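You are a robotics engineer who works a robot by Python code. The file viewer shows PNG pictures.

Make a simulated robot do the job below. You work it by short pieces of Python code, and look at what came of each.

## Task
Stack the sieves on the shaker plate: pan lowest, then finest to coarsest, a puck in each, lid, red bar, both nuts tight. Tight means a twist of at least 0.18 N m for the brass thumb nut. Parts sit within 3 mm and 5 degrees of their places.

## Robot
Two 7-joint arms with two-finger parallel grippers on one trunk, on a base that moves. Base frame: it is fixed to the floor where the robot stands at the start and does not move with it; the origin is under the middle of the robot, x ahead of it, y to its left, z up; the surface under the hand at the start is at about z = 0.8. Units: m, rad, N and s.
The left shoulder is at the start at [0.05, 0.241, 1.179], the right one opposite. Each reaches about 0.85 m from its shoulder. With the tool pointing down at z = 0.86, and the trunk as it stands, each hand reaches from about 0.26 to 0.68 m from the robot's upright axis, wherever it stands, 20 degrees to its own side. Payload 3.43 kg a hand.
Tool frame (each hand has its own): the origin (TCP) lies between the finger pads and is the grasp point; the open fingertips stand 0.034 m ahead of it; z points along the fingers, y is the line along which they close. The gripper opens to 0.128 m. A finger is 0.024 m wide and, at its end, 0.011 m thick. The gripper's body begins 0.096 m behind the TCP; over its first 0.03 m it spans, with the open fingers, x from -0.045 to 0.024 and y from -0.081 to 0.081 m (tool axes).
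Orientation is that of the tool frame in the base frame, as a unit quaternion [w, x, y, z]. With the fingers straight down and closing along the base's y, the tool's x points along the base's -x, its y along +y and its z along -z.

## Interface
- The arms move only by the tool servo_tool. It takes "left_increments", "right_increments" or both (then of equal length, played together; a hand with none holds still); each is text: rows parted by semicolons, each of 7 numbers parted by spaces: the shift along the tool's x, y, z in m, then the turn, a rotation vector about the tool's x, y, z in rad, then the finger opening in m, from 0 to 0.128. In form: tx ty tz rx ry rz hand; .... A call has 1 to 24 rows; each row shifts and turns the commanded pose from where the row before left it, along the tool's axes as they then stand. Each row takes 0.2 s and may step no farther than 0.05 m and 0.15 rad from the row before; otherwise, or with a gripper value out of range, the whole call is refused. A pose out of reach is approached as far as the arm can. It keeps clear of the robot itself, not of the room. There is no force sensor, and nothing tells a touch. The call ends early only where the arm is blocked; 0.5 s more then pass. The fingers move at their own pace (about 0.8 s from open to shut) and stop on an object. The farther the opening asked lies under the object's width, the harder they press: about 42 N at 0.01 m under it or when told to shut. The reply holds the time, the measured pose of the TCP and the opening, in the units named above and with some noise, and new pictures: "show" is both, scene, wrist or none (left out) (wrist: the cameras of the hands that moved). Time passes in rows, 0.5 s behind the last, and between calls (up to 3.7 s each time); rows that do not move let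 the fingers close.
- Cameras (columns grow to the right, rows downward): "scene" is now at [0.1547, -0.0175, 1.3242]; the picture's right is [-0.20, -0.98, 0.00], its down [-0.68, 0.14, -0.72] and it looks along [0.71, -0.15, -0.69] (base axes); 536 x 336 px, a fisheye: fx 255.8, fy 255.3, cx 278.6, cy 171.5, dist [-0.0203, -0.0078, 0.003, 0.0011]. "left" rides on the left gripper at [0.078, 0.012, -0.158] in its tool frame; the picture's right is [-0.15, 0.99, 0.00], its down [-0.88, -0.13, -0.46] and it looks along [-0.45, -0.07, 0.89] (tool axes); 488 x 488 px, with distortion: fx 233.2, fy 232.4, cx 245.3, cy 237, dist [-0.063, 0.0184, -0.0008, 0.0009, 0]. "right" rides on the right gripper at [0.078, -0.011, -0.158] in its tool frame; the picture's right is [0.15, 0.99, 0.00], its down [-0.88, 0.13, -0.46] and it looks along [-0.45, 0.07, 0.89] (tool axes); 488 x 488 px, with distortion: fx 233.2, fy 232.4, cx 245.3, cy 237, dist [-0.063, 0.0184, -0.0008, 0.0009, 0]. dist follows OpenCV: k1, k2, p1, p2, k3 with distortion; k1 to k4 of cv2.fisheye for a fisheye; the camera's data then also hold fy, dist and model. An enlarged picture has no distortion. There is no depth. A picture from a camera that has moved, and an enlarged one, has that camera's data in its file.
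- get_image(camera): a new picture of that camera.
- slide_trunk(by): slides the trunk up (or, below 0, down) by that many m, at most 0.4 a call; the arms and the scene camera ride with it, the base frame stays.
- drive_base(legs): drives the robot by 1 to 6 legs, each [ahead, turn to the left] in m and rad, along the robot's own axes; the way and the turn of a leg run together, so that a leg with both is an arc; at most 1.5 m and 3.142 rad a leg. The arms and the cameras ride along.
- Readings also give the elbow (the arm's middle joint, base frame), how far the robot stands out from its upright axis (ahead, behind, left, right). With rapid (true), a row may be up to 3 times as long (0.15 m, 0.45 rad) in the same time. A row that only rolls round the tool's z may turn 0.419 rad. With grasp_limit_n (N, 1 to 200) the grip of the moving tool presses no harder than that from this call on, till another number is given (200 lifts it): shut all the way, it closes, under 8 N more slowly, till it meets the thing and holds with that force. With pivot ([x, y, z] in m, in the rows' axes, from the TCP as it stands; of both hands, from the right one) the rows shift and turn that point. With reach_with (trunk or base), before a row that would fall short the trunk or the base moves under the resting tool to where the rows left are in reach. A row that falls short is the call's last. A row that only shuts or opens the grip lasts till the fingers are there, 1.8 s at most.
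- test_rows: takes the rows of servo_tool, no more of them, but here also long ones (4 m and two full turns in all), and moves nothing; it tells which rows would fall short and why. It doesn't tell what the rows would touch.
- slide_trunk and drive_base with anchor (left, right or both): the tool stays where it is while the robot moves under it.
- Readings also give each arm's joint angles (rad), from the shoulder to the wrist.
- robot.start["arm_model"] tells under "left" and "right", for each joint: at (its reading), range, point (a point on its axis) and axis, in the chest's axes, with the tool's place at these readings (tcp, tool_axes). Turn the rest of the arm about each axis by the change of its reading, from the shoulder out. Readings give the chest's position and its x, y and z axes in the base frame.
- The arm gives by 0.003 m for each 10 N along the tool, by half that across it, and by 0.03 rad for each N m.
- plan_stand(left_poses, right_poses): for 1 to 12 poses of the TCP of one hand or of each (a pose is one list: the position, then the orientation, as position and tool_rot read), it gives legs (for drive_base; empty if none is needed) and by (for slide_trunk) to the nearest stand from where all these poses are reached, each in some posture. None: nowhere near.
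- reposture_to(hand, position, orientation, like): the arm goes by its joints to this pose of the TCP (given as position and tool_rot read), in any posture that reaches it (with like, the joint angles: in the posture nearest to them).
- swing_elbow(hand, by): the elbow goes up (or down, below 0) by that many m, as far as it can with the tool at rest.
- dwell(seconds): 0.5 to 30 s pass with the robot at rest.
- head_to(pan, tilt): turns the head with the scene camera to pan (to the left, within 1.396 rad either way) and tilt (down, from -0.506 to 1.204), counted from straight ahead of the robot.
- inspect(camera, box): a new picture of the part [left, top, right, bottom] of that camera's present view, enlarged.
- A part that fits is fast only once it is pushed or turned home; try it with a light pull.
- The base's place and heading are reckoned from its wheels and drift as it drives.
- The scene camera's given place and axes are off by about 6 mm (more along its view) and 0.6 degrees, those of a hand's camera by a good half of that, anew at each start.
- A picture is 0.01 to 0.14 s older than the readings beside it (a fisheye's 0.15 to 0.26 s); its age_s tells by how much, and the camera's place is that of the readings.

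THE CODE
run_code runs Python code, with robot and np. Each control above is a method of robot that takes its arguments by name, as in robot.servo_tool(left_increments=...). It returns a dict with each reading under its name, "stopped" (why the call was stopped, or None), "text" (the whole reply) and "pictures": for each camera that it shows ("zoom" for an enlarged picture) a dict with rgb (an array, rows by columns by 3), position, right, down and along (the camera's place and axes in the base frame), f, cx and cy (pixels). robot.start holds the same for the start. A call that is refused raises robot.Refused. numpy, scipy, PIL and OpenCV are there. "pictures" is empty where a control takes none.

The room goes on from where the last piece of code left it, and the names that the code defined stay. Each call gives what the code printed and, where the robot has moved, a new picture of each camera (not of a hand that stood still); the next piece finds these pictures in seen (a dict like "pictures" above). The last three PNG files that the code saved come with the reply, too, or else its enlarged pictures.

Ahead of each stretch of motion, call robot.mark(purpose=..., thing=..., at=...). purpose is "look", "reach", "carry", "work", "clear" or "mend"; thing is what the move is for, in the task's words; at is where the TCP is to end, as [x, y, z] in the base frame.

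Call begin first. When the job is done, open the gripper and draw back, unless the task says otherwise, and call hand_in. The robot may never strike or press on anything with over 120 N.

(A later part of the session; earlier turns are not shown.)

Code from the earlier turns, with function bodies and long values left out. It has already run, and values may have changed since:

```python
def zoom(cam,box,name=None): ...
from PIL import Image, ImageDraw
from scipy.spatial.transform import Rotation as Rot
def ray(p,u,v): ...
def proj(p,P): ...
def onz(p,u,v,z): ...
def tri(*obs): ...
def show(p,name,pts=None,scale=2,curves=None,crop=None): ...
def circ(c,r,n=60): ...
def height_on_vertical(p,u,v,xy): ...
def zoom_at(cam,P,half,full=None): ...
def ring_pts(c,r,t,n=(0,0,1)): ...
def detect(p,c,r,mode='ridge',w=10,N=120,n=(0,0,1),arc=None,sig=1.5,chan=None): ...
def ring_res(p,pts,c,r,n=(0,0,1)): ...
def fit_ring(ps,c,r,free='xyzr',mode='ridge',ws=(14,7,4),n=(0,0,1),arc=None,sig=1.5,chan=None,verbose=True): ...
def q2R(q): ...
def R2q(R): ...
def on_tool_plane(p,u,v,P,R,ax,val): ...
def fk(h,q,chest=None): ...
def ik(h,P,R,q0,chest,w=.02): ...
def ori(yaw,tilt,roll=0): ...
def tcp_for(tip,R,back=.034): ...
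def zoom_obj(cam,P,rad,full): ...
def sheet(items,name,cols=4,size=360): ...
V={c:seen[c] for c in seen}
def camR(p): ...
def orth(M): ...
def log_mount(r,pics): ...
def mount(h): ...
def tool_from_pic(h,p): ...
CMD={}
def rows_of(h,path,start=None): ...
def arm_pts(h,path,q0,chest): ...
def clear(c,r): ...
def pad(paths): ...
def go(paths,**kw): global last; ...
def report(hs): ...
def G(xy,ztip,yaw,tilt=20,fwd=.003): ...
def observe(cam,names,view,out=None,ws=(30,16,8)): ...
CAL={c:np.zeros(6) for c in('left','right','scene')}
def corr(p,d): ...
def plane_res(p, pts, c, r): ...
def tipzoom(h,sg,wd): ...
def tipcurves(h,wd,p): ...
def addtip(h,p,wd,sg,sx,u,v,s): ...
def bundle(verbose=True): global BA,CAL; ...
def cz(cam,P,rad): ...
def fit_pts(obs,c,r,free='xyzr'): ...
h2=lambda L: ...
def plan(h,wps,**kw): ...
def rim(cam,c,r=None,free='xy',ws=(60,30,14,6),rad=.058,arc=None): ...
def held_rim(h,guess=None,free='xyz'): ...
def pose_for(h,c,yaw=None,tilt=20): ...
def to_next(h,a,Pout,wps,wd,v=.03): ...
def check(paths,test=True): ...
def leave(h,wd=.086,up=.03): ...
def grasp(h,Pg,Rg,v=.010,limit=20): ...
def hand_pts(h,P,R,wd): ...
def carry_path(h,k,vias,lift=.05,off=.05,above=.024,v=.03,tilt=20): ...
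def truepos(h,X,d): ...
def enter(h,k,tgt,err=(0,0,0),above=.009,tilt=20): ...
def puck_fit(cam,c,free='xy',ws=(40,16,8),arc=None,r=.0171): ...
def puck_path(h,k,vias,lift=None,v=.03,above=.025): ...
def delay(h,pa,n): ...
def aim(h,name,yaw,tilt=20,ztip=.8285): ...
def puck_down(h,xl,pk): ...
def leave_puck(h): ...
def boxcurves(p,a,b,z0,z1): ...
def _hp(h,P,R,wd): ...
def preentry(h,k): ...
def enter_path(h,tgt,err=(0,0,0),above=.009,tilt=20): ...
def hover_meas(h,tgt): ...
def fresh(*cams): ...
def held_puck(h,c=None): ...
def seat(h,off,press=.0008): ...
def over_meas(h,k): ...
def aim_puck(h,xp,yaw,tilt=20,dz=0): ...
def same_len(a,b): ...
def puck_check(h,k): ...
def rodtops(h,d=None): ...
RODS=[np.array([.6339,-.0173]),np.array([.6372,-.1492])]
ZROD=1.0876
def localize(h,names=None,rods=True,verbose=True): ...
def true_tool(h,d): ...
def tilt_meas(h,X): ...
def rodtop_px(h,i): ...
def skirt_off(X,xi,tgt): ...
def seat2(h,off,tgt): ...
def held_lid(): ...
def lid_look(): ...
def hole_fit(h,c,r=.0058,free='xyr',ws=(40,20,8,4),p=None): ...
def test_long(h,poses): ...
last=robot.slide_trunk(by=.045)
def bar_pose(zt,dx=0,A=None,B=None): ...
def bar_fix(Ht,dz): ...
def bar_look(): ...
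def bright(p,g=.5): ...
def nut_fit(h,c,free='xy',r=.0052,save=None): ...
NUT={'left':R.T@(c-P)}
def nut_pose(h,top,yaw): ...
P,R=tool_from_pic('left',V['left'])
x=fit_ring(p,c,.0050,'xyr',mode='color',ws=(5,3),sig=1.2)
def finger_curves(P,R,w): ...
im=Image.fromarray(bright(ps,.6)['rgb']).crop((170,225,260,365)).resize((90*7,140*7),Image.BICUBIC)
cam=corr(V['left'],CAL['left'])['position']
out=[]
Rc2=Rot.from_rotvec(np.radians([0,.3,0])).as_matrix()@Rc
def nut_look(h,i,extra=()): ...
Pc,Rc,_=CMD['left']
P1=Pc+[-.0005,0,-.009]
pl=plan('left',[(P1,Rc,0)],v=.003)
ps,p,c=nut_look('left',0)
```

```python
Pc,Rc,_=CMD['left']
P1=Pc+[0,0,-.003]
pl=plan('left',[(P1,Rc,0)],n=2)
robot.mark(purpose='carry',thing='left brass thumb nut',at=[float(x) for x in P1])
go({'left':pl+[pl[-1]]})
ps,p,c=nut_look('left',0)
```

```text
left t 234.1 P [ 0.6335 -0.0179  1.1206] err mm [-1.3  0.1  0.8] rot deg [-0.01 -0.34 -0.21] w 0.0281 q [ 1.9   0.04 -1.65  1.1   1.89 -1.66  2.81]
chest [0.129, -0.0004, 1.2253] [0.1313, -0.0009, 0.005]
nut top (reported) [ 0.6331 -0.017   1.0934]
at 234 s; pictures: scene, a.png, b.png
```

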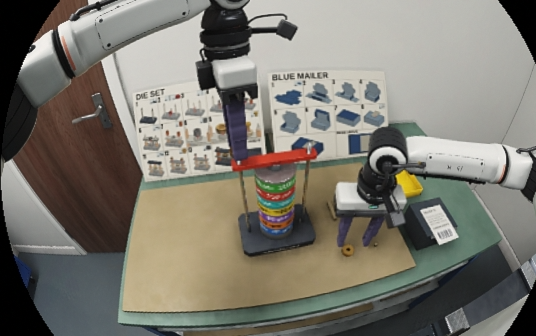

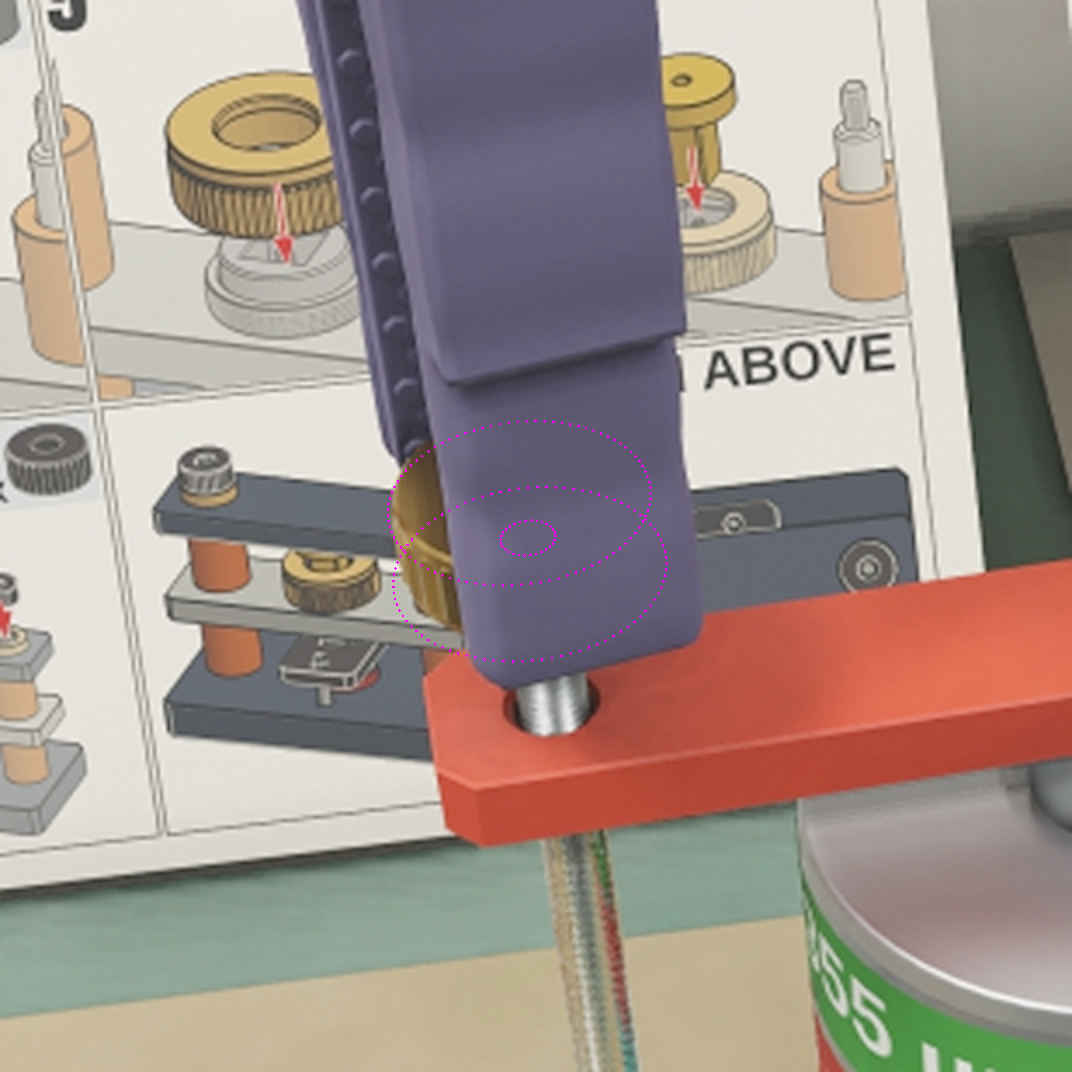

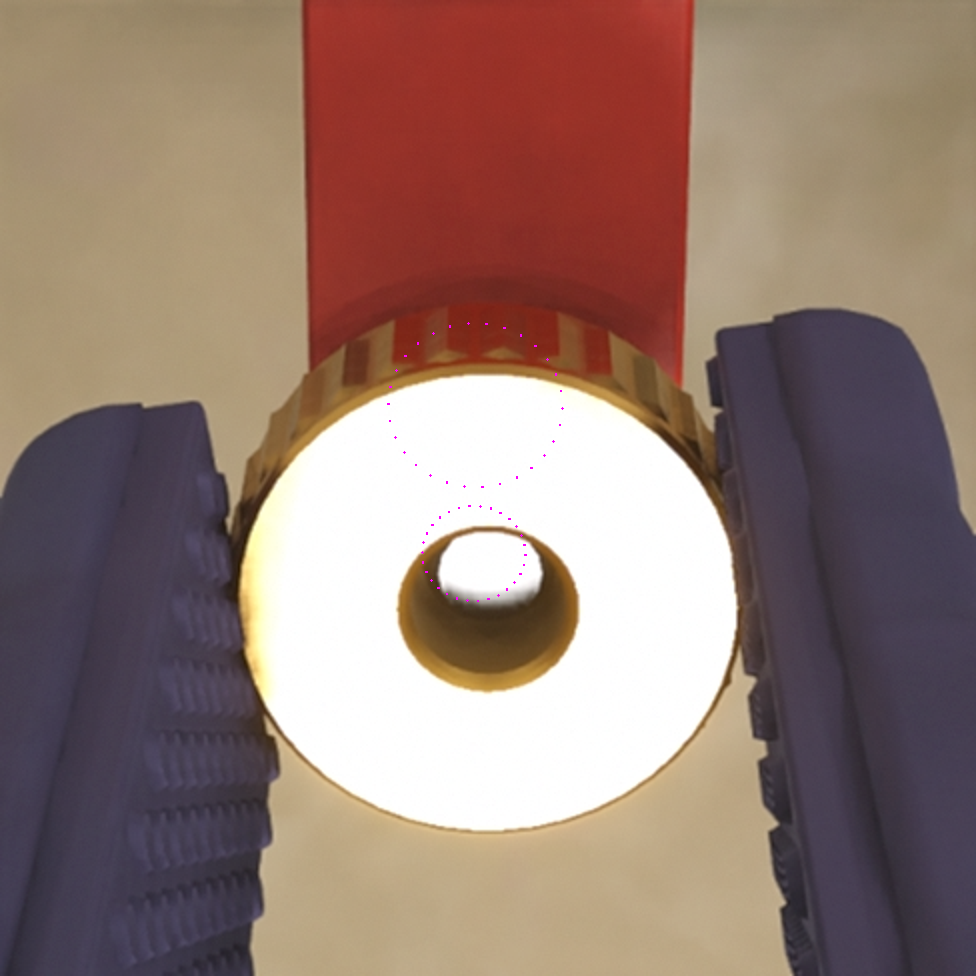

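```python
def mean_pose(h,n=6):
    L=[tool_from_pic(h,robot.get_image(camera=h)['pictures'][h]) for _ in range(n)]
    return np.mean([l[0] for l in L],0),Rot.from_matrix([l[1] for l in L]).mean().as_matrix(),np.std([l[0] for l in L],0)
print(mean_pose('left'))
Pc,Rc,_=CMD['left']
robot.mark(purpose='carry',thing='left brass thumb nut',at=[float(x) for x in Pc-[0,0,.016]])
for k in range(3):
    Pc,Rc,_=CMD['left'];P1=Pc+[0,0,-.005]
    go({'left':plan('left',[(P1,Rc,0)],n=2)})
    e=(tool_from_pic('left',V['left'])[0][2]+last['left_position'][2])/2-P1[2];print('z err',round(e*1e3,1))
    if e>.0022: break
ps,p,c=nut_look('left',0)
```

```text
(array([ 0.63352396, -0.0179247 ,  1.12063914]), array([[ 1.70055914e-01, -9.85434178e-01,  6.82971535e-04],
       [-9.85434348e-01, -1.70056117e-01, -2.50055141e-04],
       [ 3.62556370e-04, -6.30500254e-04, -9.99999736e-01]]), array([1.11022302e-16, 0.00000000e+00, 0.00000000e+00]))
left t 234.7 P [ 0.6345 -0.0182  1.1158] err mm [-0.4 -0.2  0.9] rot deg [ 0.07 -0.33 -0.12] w 0.0281 q [ 1.89  0.04 -1.65  1.11  1.89 -1.65  2.81]
chest [0.129, -0.0004, 1.2253] [0.1313, -0.0009, 0.005]
z err 1.3
left t 235.5 P [ 0.6355 -0.0179  1.1105] err mm [0.6 0.1 0.7] rot deg [ 0.21 -0.32 -0.  ] w 0.0281 q [ 1.88  0.04 -1.66  1.12  1.88 -1.65  2.82]
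chest [0.1291, 0.0, 1.2253] [0.1313, -0.0008, 0.005]
z err 0.3
left t 236.0 P [ 0.6338 -0.0181  1.111 ] err mm [-1.  -0.1  6.2] rot deg [ 0.02 -0.5  -0.12] w 0.0281 q [ 1.88  0.04 -1.66  1.12  1.88 -1.64  2.82]
chest [0.128, 0.0003, 1.2258] [0.1313, -0.0009, 0.005]
z err 5.5
nut top (reported) [ 0.6335 -0.0172  1.0838]
at 236 s; pictures: scene, left, a.png, b.png
```

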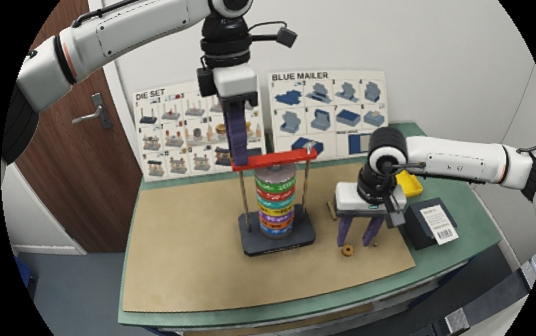

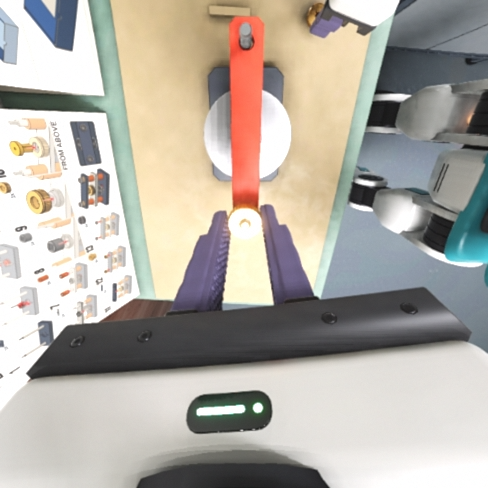

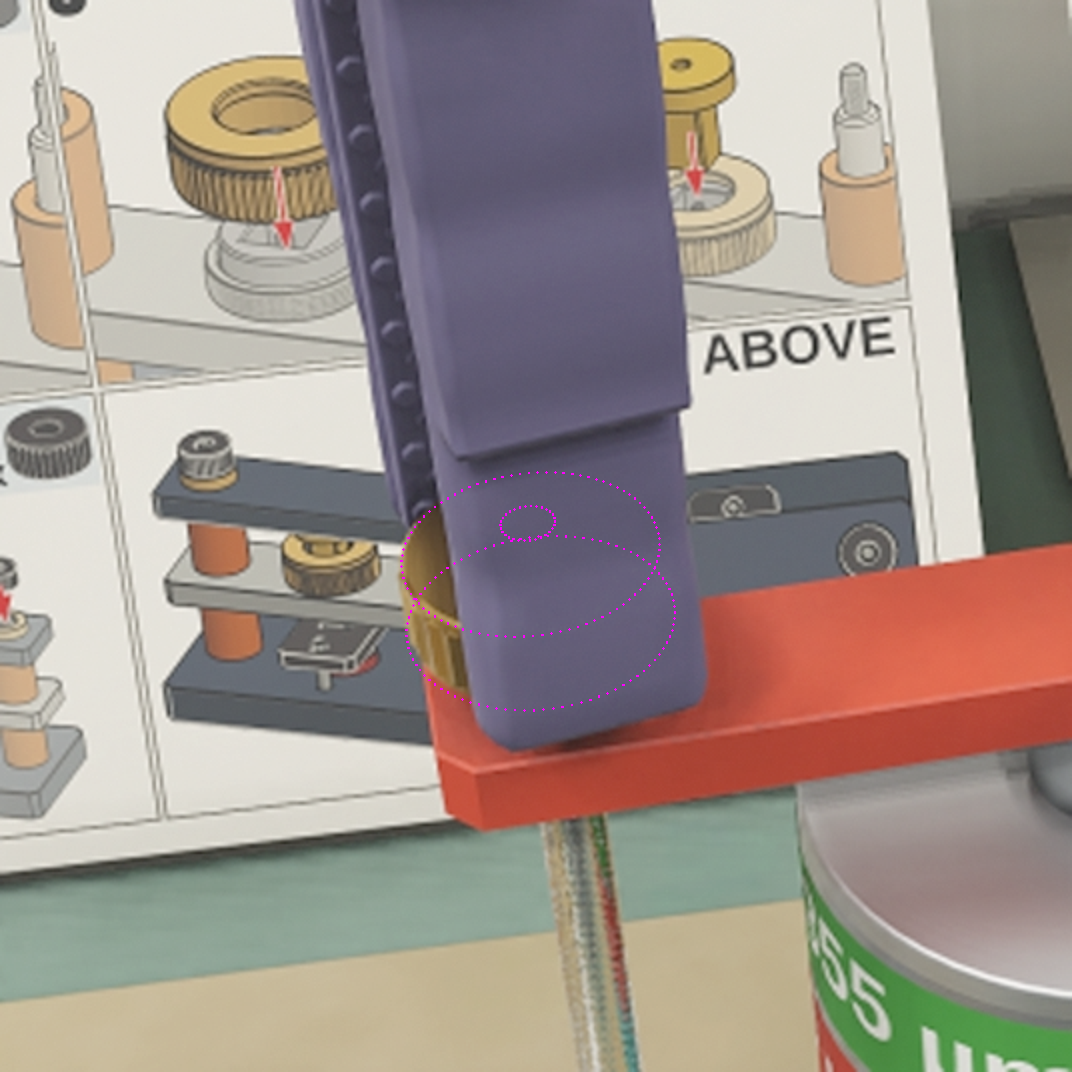

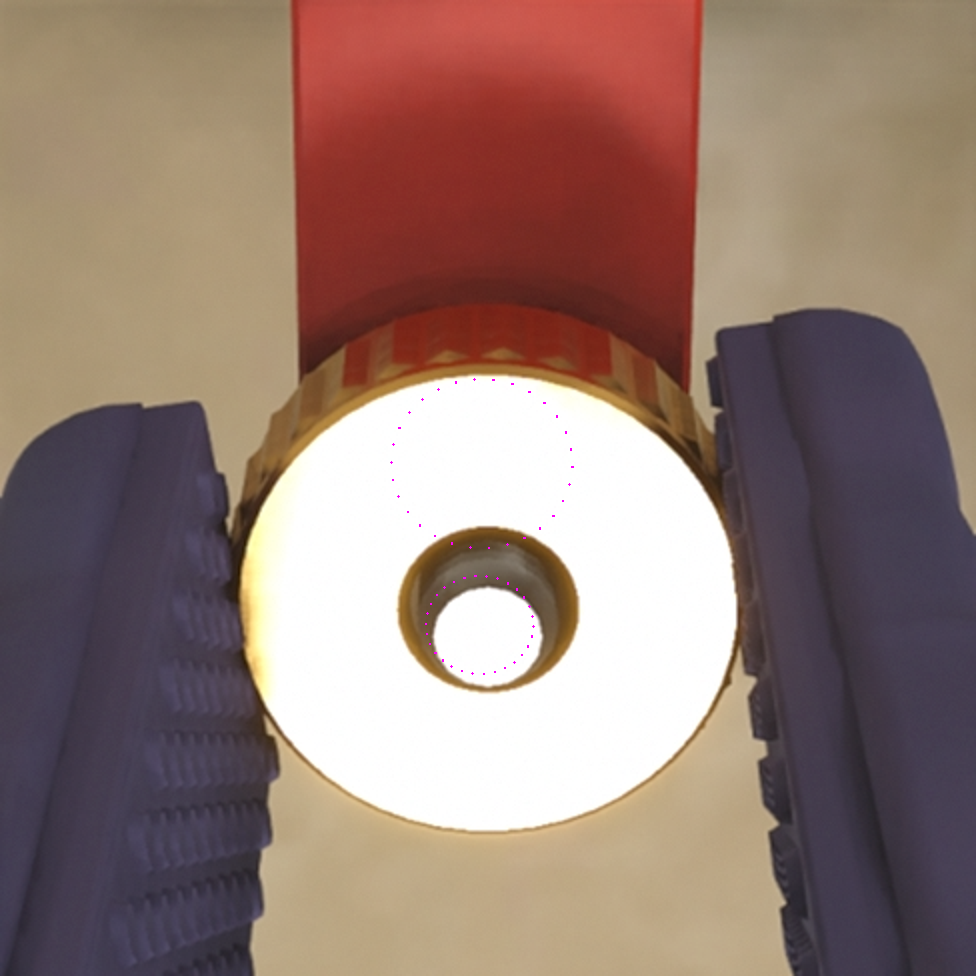

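```python
def depth_meas(h,save=None):
    """height of the rod top above the nut top, and the nut in the grip, from the hand camera"""
    P,R=tool_from_pic(h,V[h]);c=P+R@NUT[h]
    p=cz(h,c,.021)
    x=fit_ring(p,c,.0142,'xy',mode='color',ws=(10,5,3),sig=1.2,verbose=False)
    return p,x[:3],R.T@(x[:3]-P)
def turn_path(h,ang,dz,n,piv=None,start=None):
    P,R,w=start or CMD[h];piv=np.zeros(3) if piv is None else np.array(piv);c=P+R@piv;out=[]
    for k in range(1,n+1):
        Rk=R@Rot.from_rotvec([0,0,ang*k/n]).as_matrix()
        out.append((c-Rk@piv+[0,0,dz*k/n],Rk,w))
    return out
print(depth_meas('left')[2]*1e3)
Pc,Rc,_=CMD['left']
s0=(Pc+[0,0,.003],Rc,0)
pa=[s0]+turn_path('left',np.pi/2,0,11,[-.0005,0,0],start=s0)
robot.mark(purpose='work',thing='left brass thumb nut',at=[float(x) for x in s0[0]])
go({'left':pa})
ps,p,c=nut_look('left',0);print(depth_meas('left')[2]*1e3,last['left_position'])
```

```text
[-1.70974885  0.23667571 27.20005283]
left t 238.8 P [ 0.6342 -0.0181  1.1105] err mm [-0.1 -0.6  2.7] rot deg [-0.17 -0.26  0.26] w 0.0281 q [ 1.82  0.05 -1.55  1.12  1.79 -1.7   1.26]
chest [0.1274, -0.0002, 1.2239] [0.1312, -0.0009, 0.005]
nut top (reported) [ 0.6351 -0.0178  1.0833]
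[-1.75185629  0.17311995 27.19948019] [0.6318, -0.0171, 1.1097]
at 239 s; pictures: scene, left, a.png, b.png
```

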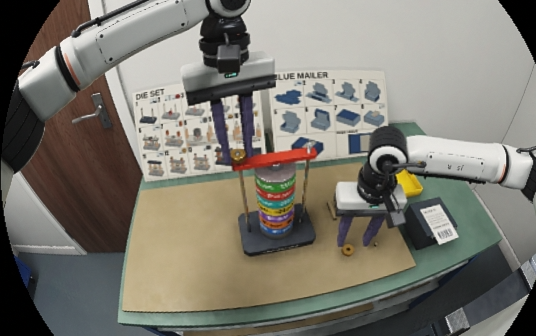

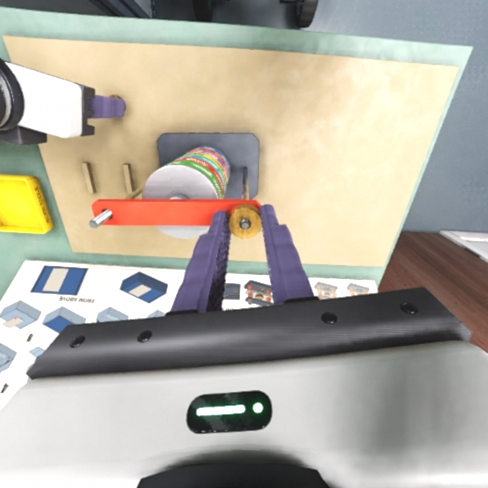

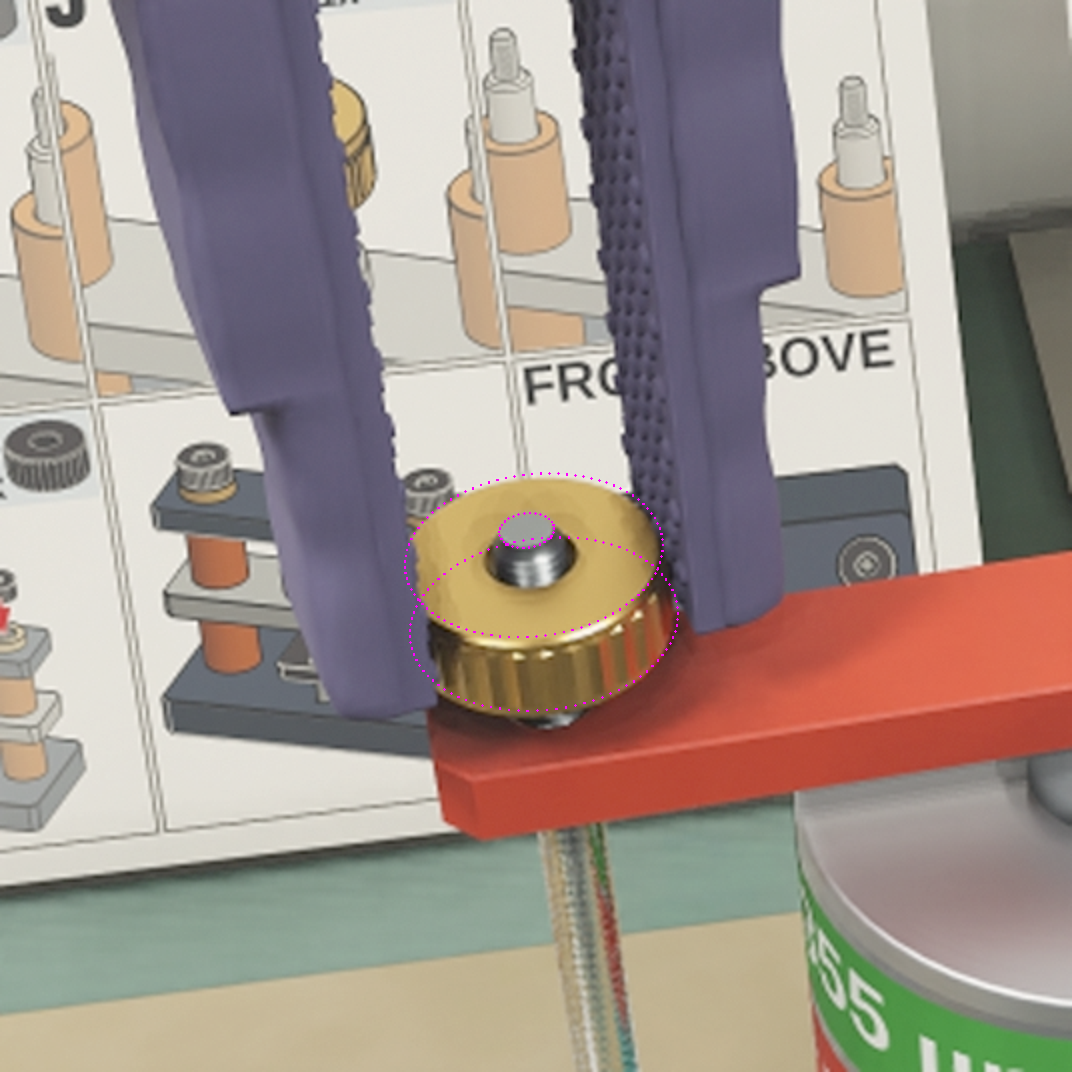

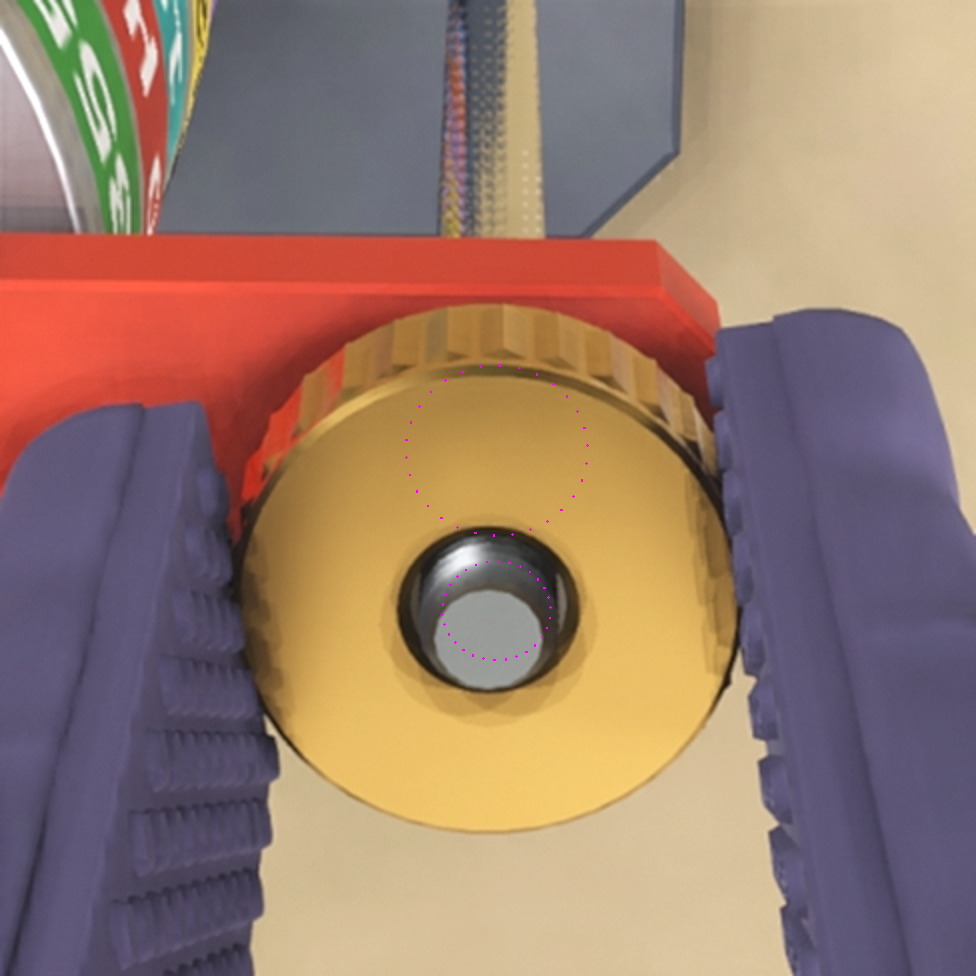

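```python
def poke(h,guess,save=None):
    P,R=tool_from_pic(h,V[h]);c=P+R@NUT[h];p=cz(h,c,.021);n=-R[:,2]
    x=fit_ring(p,c,.01425,'xy',mode='color',ws=(14,5,3),sig=1.2,n=n,verbose=False)[:3]
    x=fit_ring(p,x,.0052,'xy',mode='color',ws=(3,2),sig=1.2,n=n,arc=None,verbose=False)[:3] if guess<.0035 else x
    y=fit_ring(p,x+n*guess,.00305,'xy',mode='down',ws=(7,4,3),sig=1.0,n=n,verbose=False)[:3]
    o=np.array(p['position']);dv=(y-o)/np.linalg.norm(y-o)
    s,t=np.linalg.lstsq(np.stack([dv,-n],1),x-o,rcond=None)[0]
    if save: show(p,save,curves=[circ(x,.01425,90),circ(y,.00305,30)])
    print('  rod stands out %.2f mm; nut in tool'%(t*1e3),(R.T@(x-P)*1e3).round(2))
    return t
print(poke('left',.0046,'a.png'))
print(robot.test_rows(left_increments=';'.join(['0 0 0 0 0 0.41 0']*10))['text'])
```

```text
rod stands out 4.27 mm; nut in tool [-1.62  0.21 27.2 ]
0.004272164119399076
every row is in reach
at 239 s; pictures: scene, a.png
```

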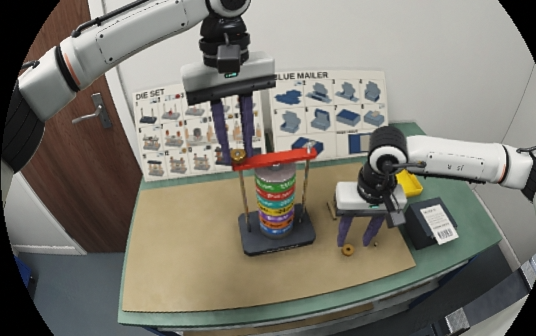

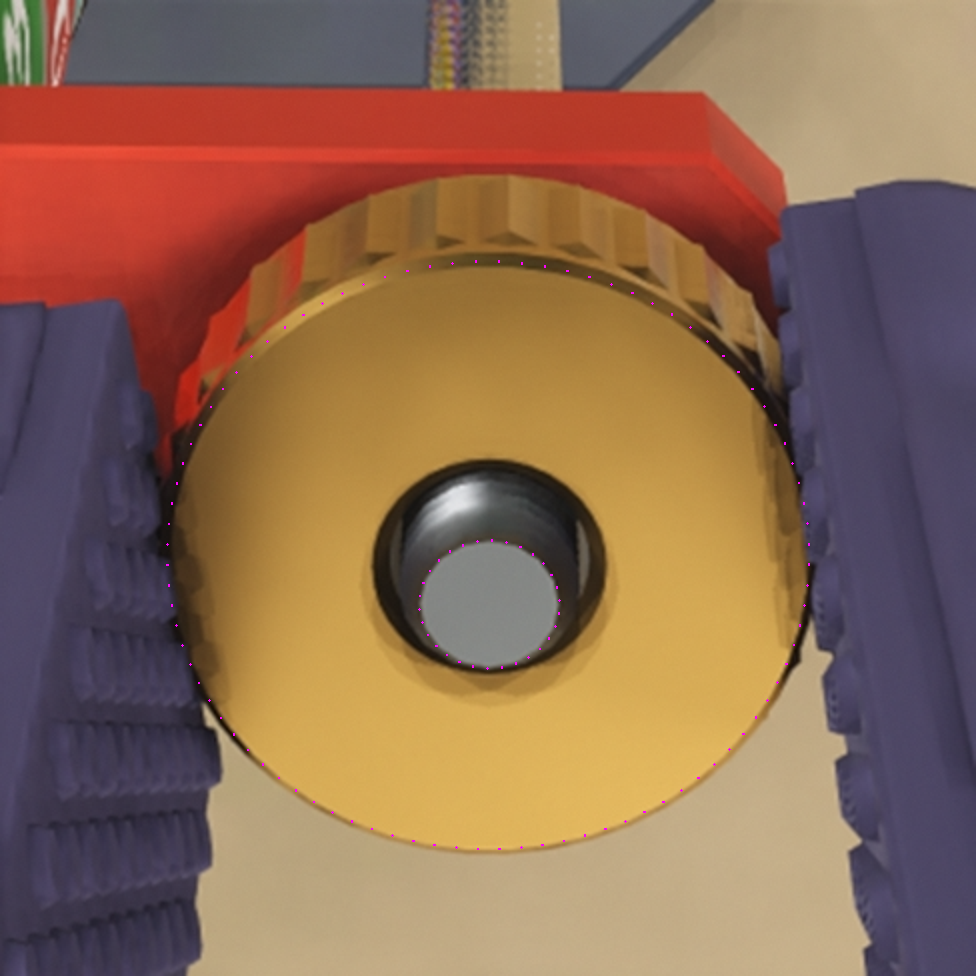

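```python
def poke(h,guess,save=None):
    P,R=tool_from_pic(h,V[h]);c=P+R@NUT[h];p=cz(h,c,.021);n=-R[:,2]
    x=fit_ring(p,c,.01425,'xy',mode='color',ws=(24,12,5),sig=1.2,n=n,verbose=False)[:3]
    az=np.degrees(np.arctan2(R[1,0],R[0,0]))
    x=fit_ring(p,x,.0052,'xy',mode='up',chan=(1,0,0),ws=(5,3,2),sig=1.0,n=n,arc=[(az-115,az+115)],verbose=False)[:3]
    y=fit_ring(p,x+n*guess,.00305,'xy',mode='down',chan=(0,0,1),ws=(9,5,3),sig=1.0,n=n,verbose=False)[:3]
    o=np.array(p['position']);dv=(y-o)/np.linalg.norm(y-o)
    s,t=np.linalg.lstsq(np.stack([dv,-n],1),x-o,rcond=None)[0]
    if save: show(p,save,curves=[circ(x,.01425,90),circ(x,.0052,40),circ(y,.00305,30)])
    print('  rod stands out %.2f mm; nut in tool'%(t*1e3),(R.T@(x-P)*1e3).round(2))
    return t
poke('left',.0046)
pa=turn_path('left',3.48,-.0005,24,[-.0008,0,0])
robot.mark(purpose='work',thing='left brass thumb nut',at=[float(x) for x in pa[-1][0]])
go({'left':pa})
ps,p,c=nut_look('left',0);poke('left',.0055,'b.png');print(last['left_position'])
```

```text
rod stands out 4.04 mm; nut in tool [-1.73  0.23 27.2 ]
left t 244.1 P [ 0.6352 -0.0174  1.1093] err mm [-0.7  0.2  2. ] rot deg [ 0.11 -0.2  -0.14] w 0.0281 q [ 1.75  0.04 -1.44  1.12  1.67 -1.78 -2.21]
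chest [0.1277, 0.0001, 1.2238] [0.1312, -0.0008, 0.005]
nut top (reported) [ 0.6341 -0.0175  1.0821]
  rod stands out 4.86 mm; nut in tool [-1.74  0.24 27.2 ]
[0.6351, -0.0168, 1.1098]
at 244 s; pictures: scene, left, a.png, b.png
```

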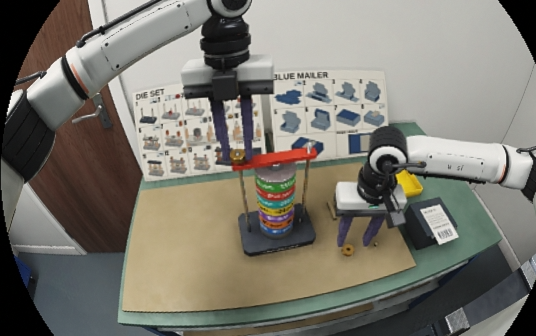

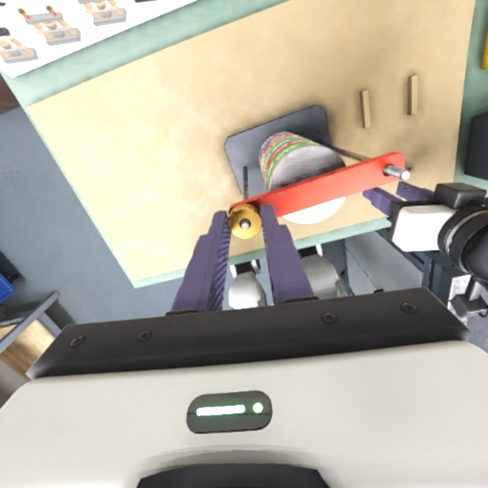

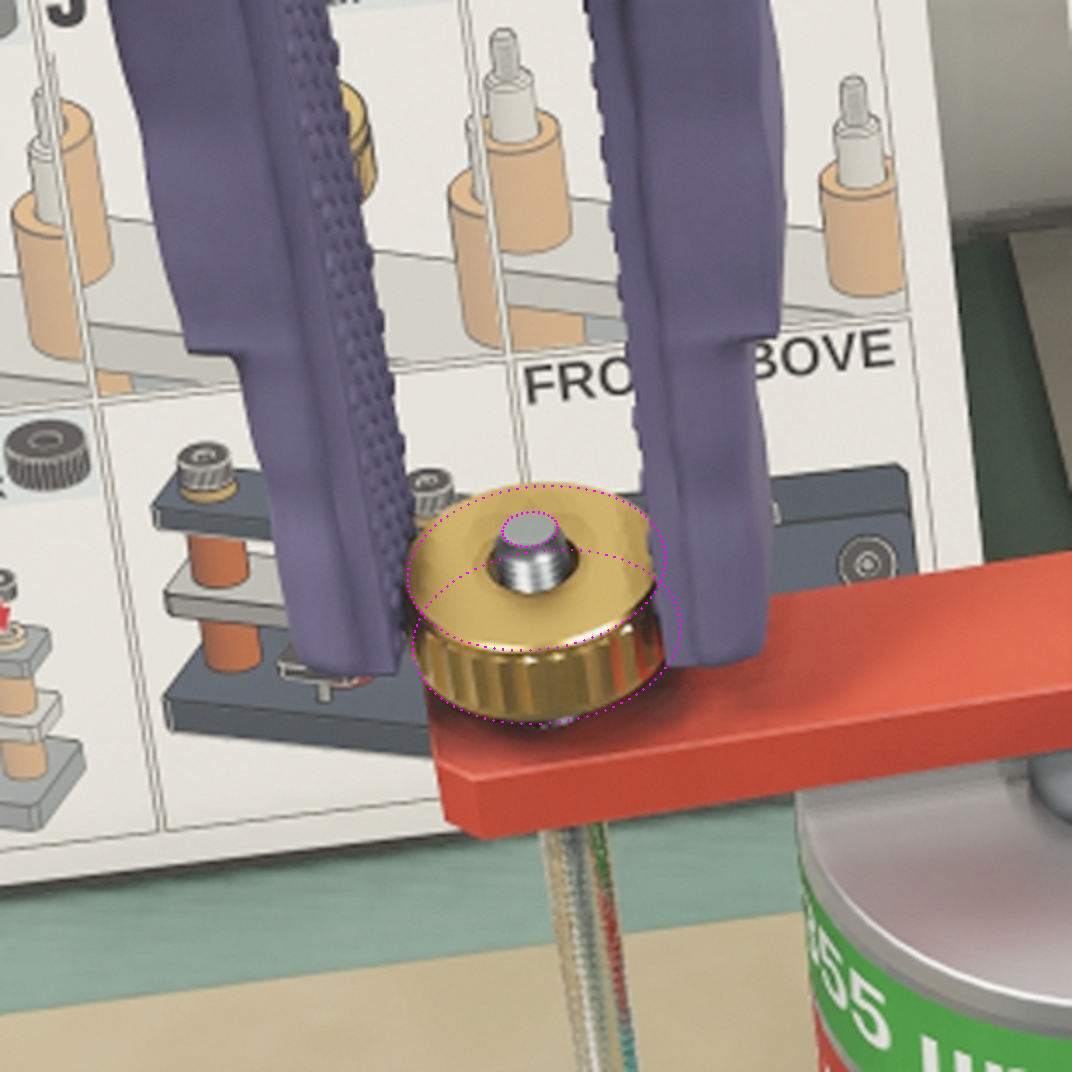

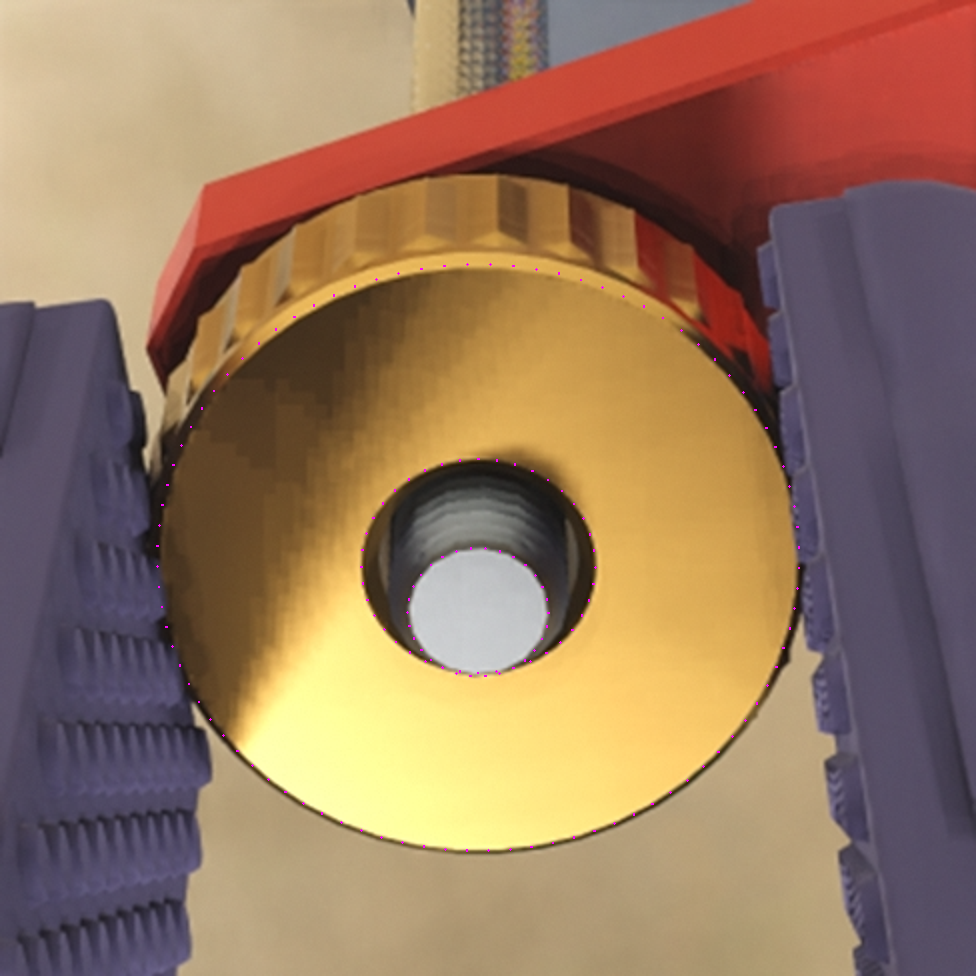

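```python
PITCH=.0015
def roll_steps(total):
    s=np.sign(total);a=abs(total)
    if a<=.3: return [total/2]*2
    n=int(np.ceil((a-.29)/.41));return [s*.145]+[s*(a-.29)/n]*n+[s*.145]
def roll_path(start,total,w,first=(0,0,0),lastd=(0,0,0)):
    P,R,_=start;out=[];st=roll_steps(total)
    for k,a in enumerate(st):
        if k==0: P=P+np.array(first)
        if k==len(st)-1: P=P+np.array(lastd)
        R=R@Rot.from_rotvec([0,0,a]).as_matrix();out.append((P,R,w))
    return out
def rows_of(h,path,start=None):
    P,R,_=start or CMD[h];rows=[]
    for p,r,wd in path:
        t=R.T@(p-P);rv=Rot.from_matrix(R.T@r).as_rotvec()
        rows.append(' '.join('0' if abs(a)<5e-7 else '%.6f'%a for a in[*t,*rv])+' %.4f'%wd);P,R=p,r
    return rows
WO=.040
def rewind(h,total,shift,start=None):
    P,R,_=start or CMD[h]
    pa=[(P,R,WO)];pa+=roll_path(pa[-1],-total,WO,first=shift);pa.append((pa[-1][0],pa[-1][1],0.))
    return pa
def stroke(h,total,start=None):
    dz=PITCH*total/2/np.pi
    return roll_path(start or CMD[h],total,0.,first=(0,0,-dz*.6),lastd=(0,0,-dz*.4))
pa=turn_path('left',.58,0,4,[-.0008,0,0])
Pe,Re,_=pa[-1];ax=Pe+Re@[-.0008,0,0]
sh=np.array([ax[0]-Pe[0],ax[1]-Pe[1],0.])
pa+=rewind('left',5.58,sh,start=pa[-1])
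print(len(pa),ax,robot.test_rows(left_increments=';'.join(rows_of('left',pa)))['text'])
robot.mark(purpose='work',thing='left brass thumb nut',at=[float(x) for x in pa[-1][0]])
go({'left':pa})
fresh('scene','left');poke('left',.005,'a.png');print(last['left_position'])
```

```text
21 [ 0.63507498 -0.01745297  1.10731813] every row is in reach
left t 249.9 P [ 0.6347 -0.0175  1.1079] err mm [-0.3 -0.   0.6] rot deg [-0.14  0.01 -0.06] w 0.0281 q [ 1.88  0.04 -1.65  1.12  1.88 -1.65  2.76]
chest [0.1279, -0.0003, 1.2239] [0.1313, -0.0009, 0.005]
  rod stands out 4.76 mm; nut in tool [-1.57  0.25 27.2 ]
[0.6346, -0.0171, 1.1097]
at 250 s; pictures: scene, left, a.png
```

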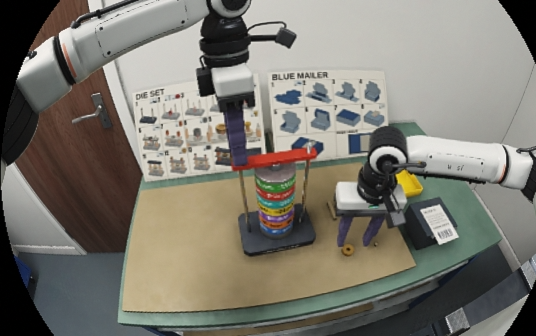

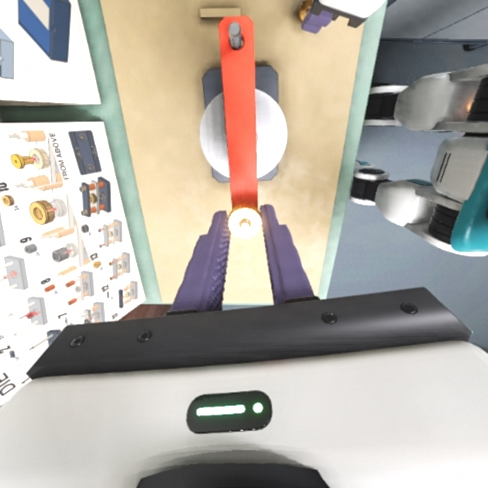

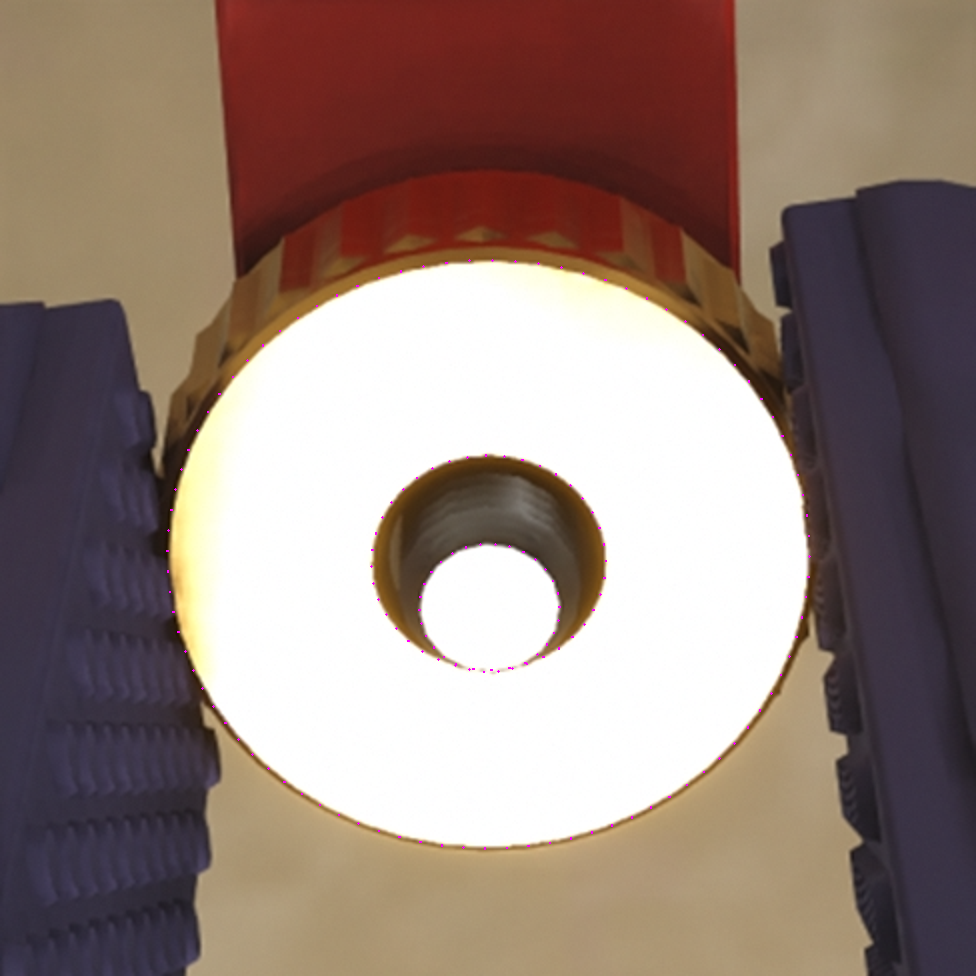

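```python
def bar_end(i,save=None):
    fresh('scene');p=cz('scene',[*RODS[i],1.072],.02)
    t=fit_ring(p,[*RODS[i],ZROD],.0031,'xy',mode='color',ws=(5,3),sig=1.,verbose=False)[:3]
    x=fit_ring(p,[*RODS[i],1.0635],.0056,'xy',mode='up',chan=(1,0,-1),ws=(9,5,3),sig=1.,arc=[(75,285)],verbose=False)[:3]
    o=np.array(p['position']);k=(o[2]-1.0635)/np.linalg.norm(o[:2]-RODS[i])
    print('  hole vs rod top mm',((x-t)[:2]*1e3).round(2),'rod top',((t[:2]-RODS[i])*1e3).round(2))
    if save: show(p,save,curves=[circ(x,.0056,40),circ(t,.0031,30)])
    return (x-t)[:2]
B0=bar_end(1)
pa=stroke('left',5.56)
robot.mark(purpose='work',thing='left brass thumb nut',at=[float(x) for x in pa[-1][0]])
go({'left':pa},grasp_limit_n=15)
ps,p,c=nut_look('left',0);poke('left',.006,'b.png');bar_end(1,'c.png');print(last['left_position'])
```

```text
hole vs rod top mm [-0.48  0.38] rod top [ 0.5  -0.19]
left t 253.4 P [ 0.6337 -0.017   1.1087] err mm [-1.4  0.4  2.7] rot deg [ 0.03 -0.31 -0.21] w 0.0282 q [ 1.74  0.04 -1.42  1.12  1.65 -1.78 -2.77]
chest [0.1294, -0.0, 1.2241] [0.1313, -0.0009, 0.005]
nut top (reported) [ 0.6327 -0.0166  1.0815]
  rod stands out 5.97 mm; nut in tool [-1.44  0.25 27.2 ]
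  hole vs rod top mm [-0.62  0.39] rod top [ 0.78 -0.23]
[0.6347, -0.0183, 1.1083]
at 253 s; pictures: scene, left, a.png, b.png, c.png
```

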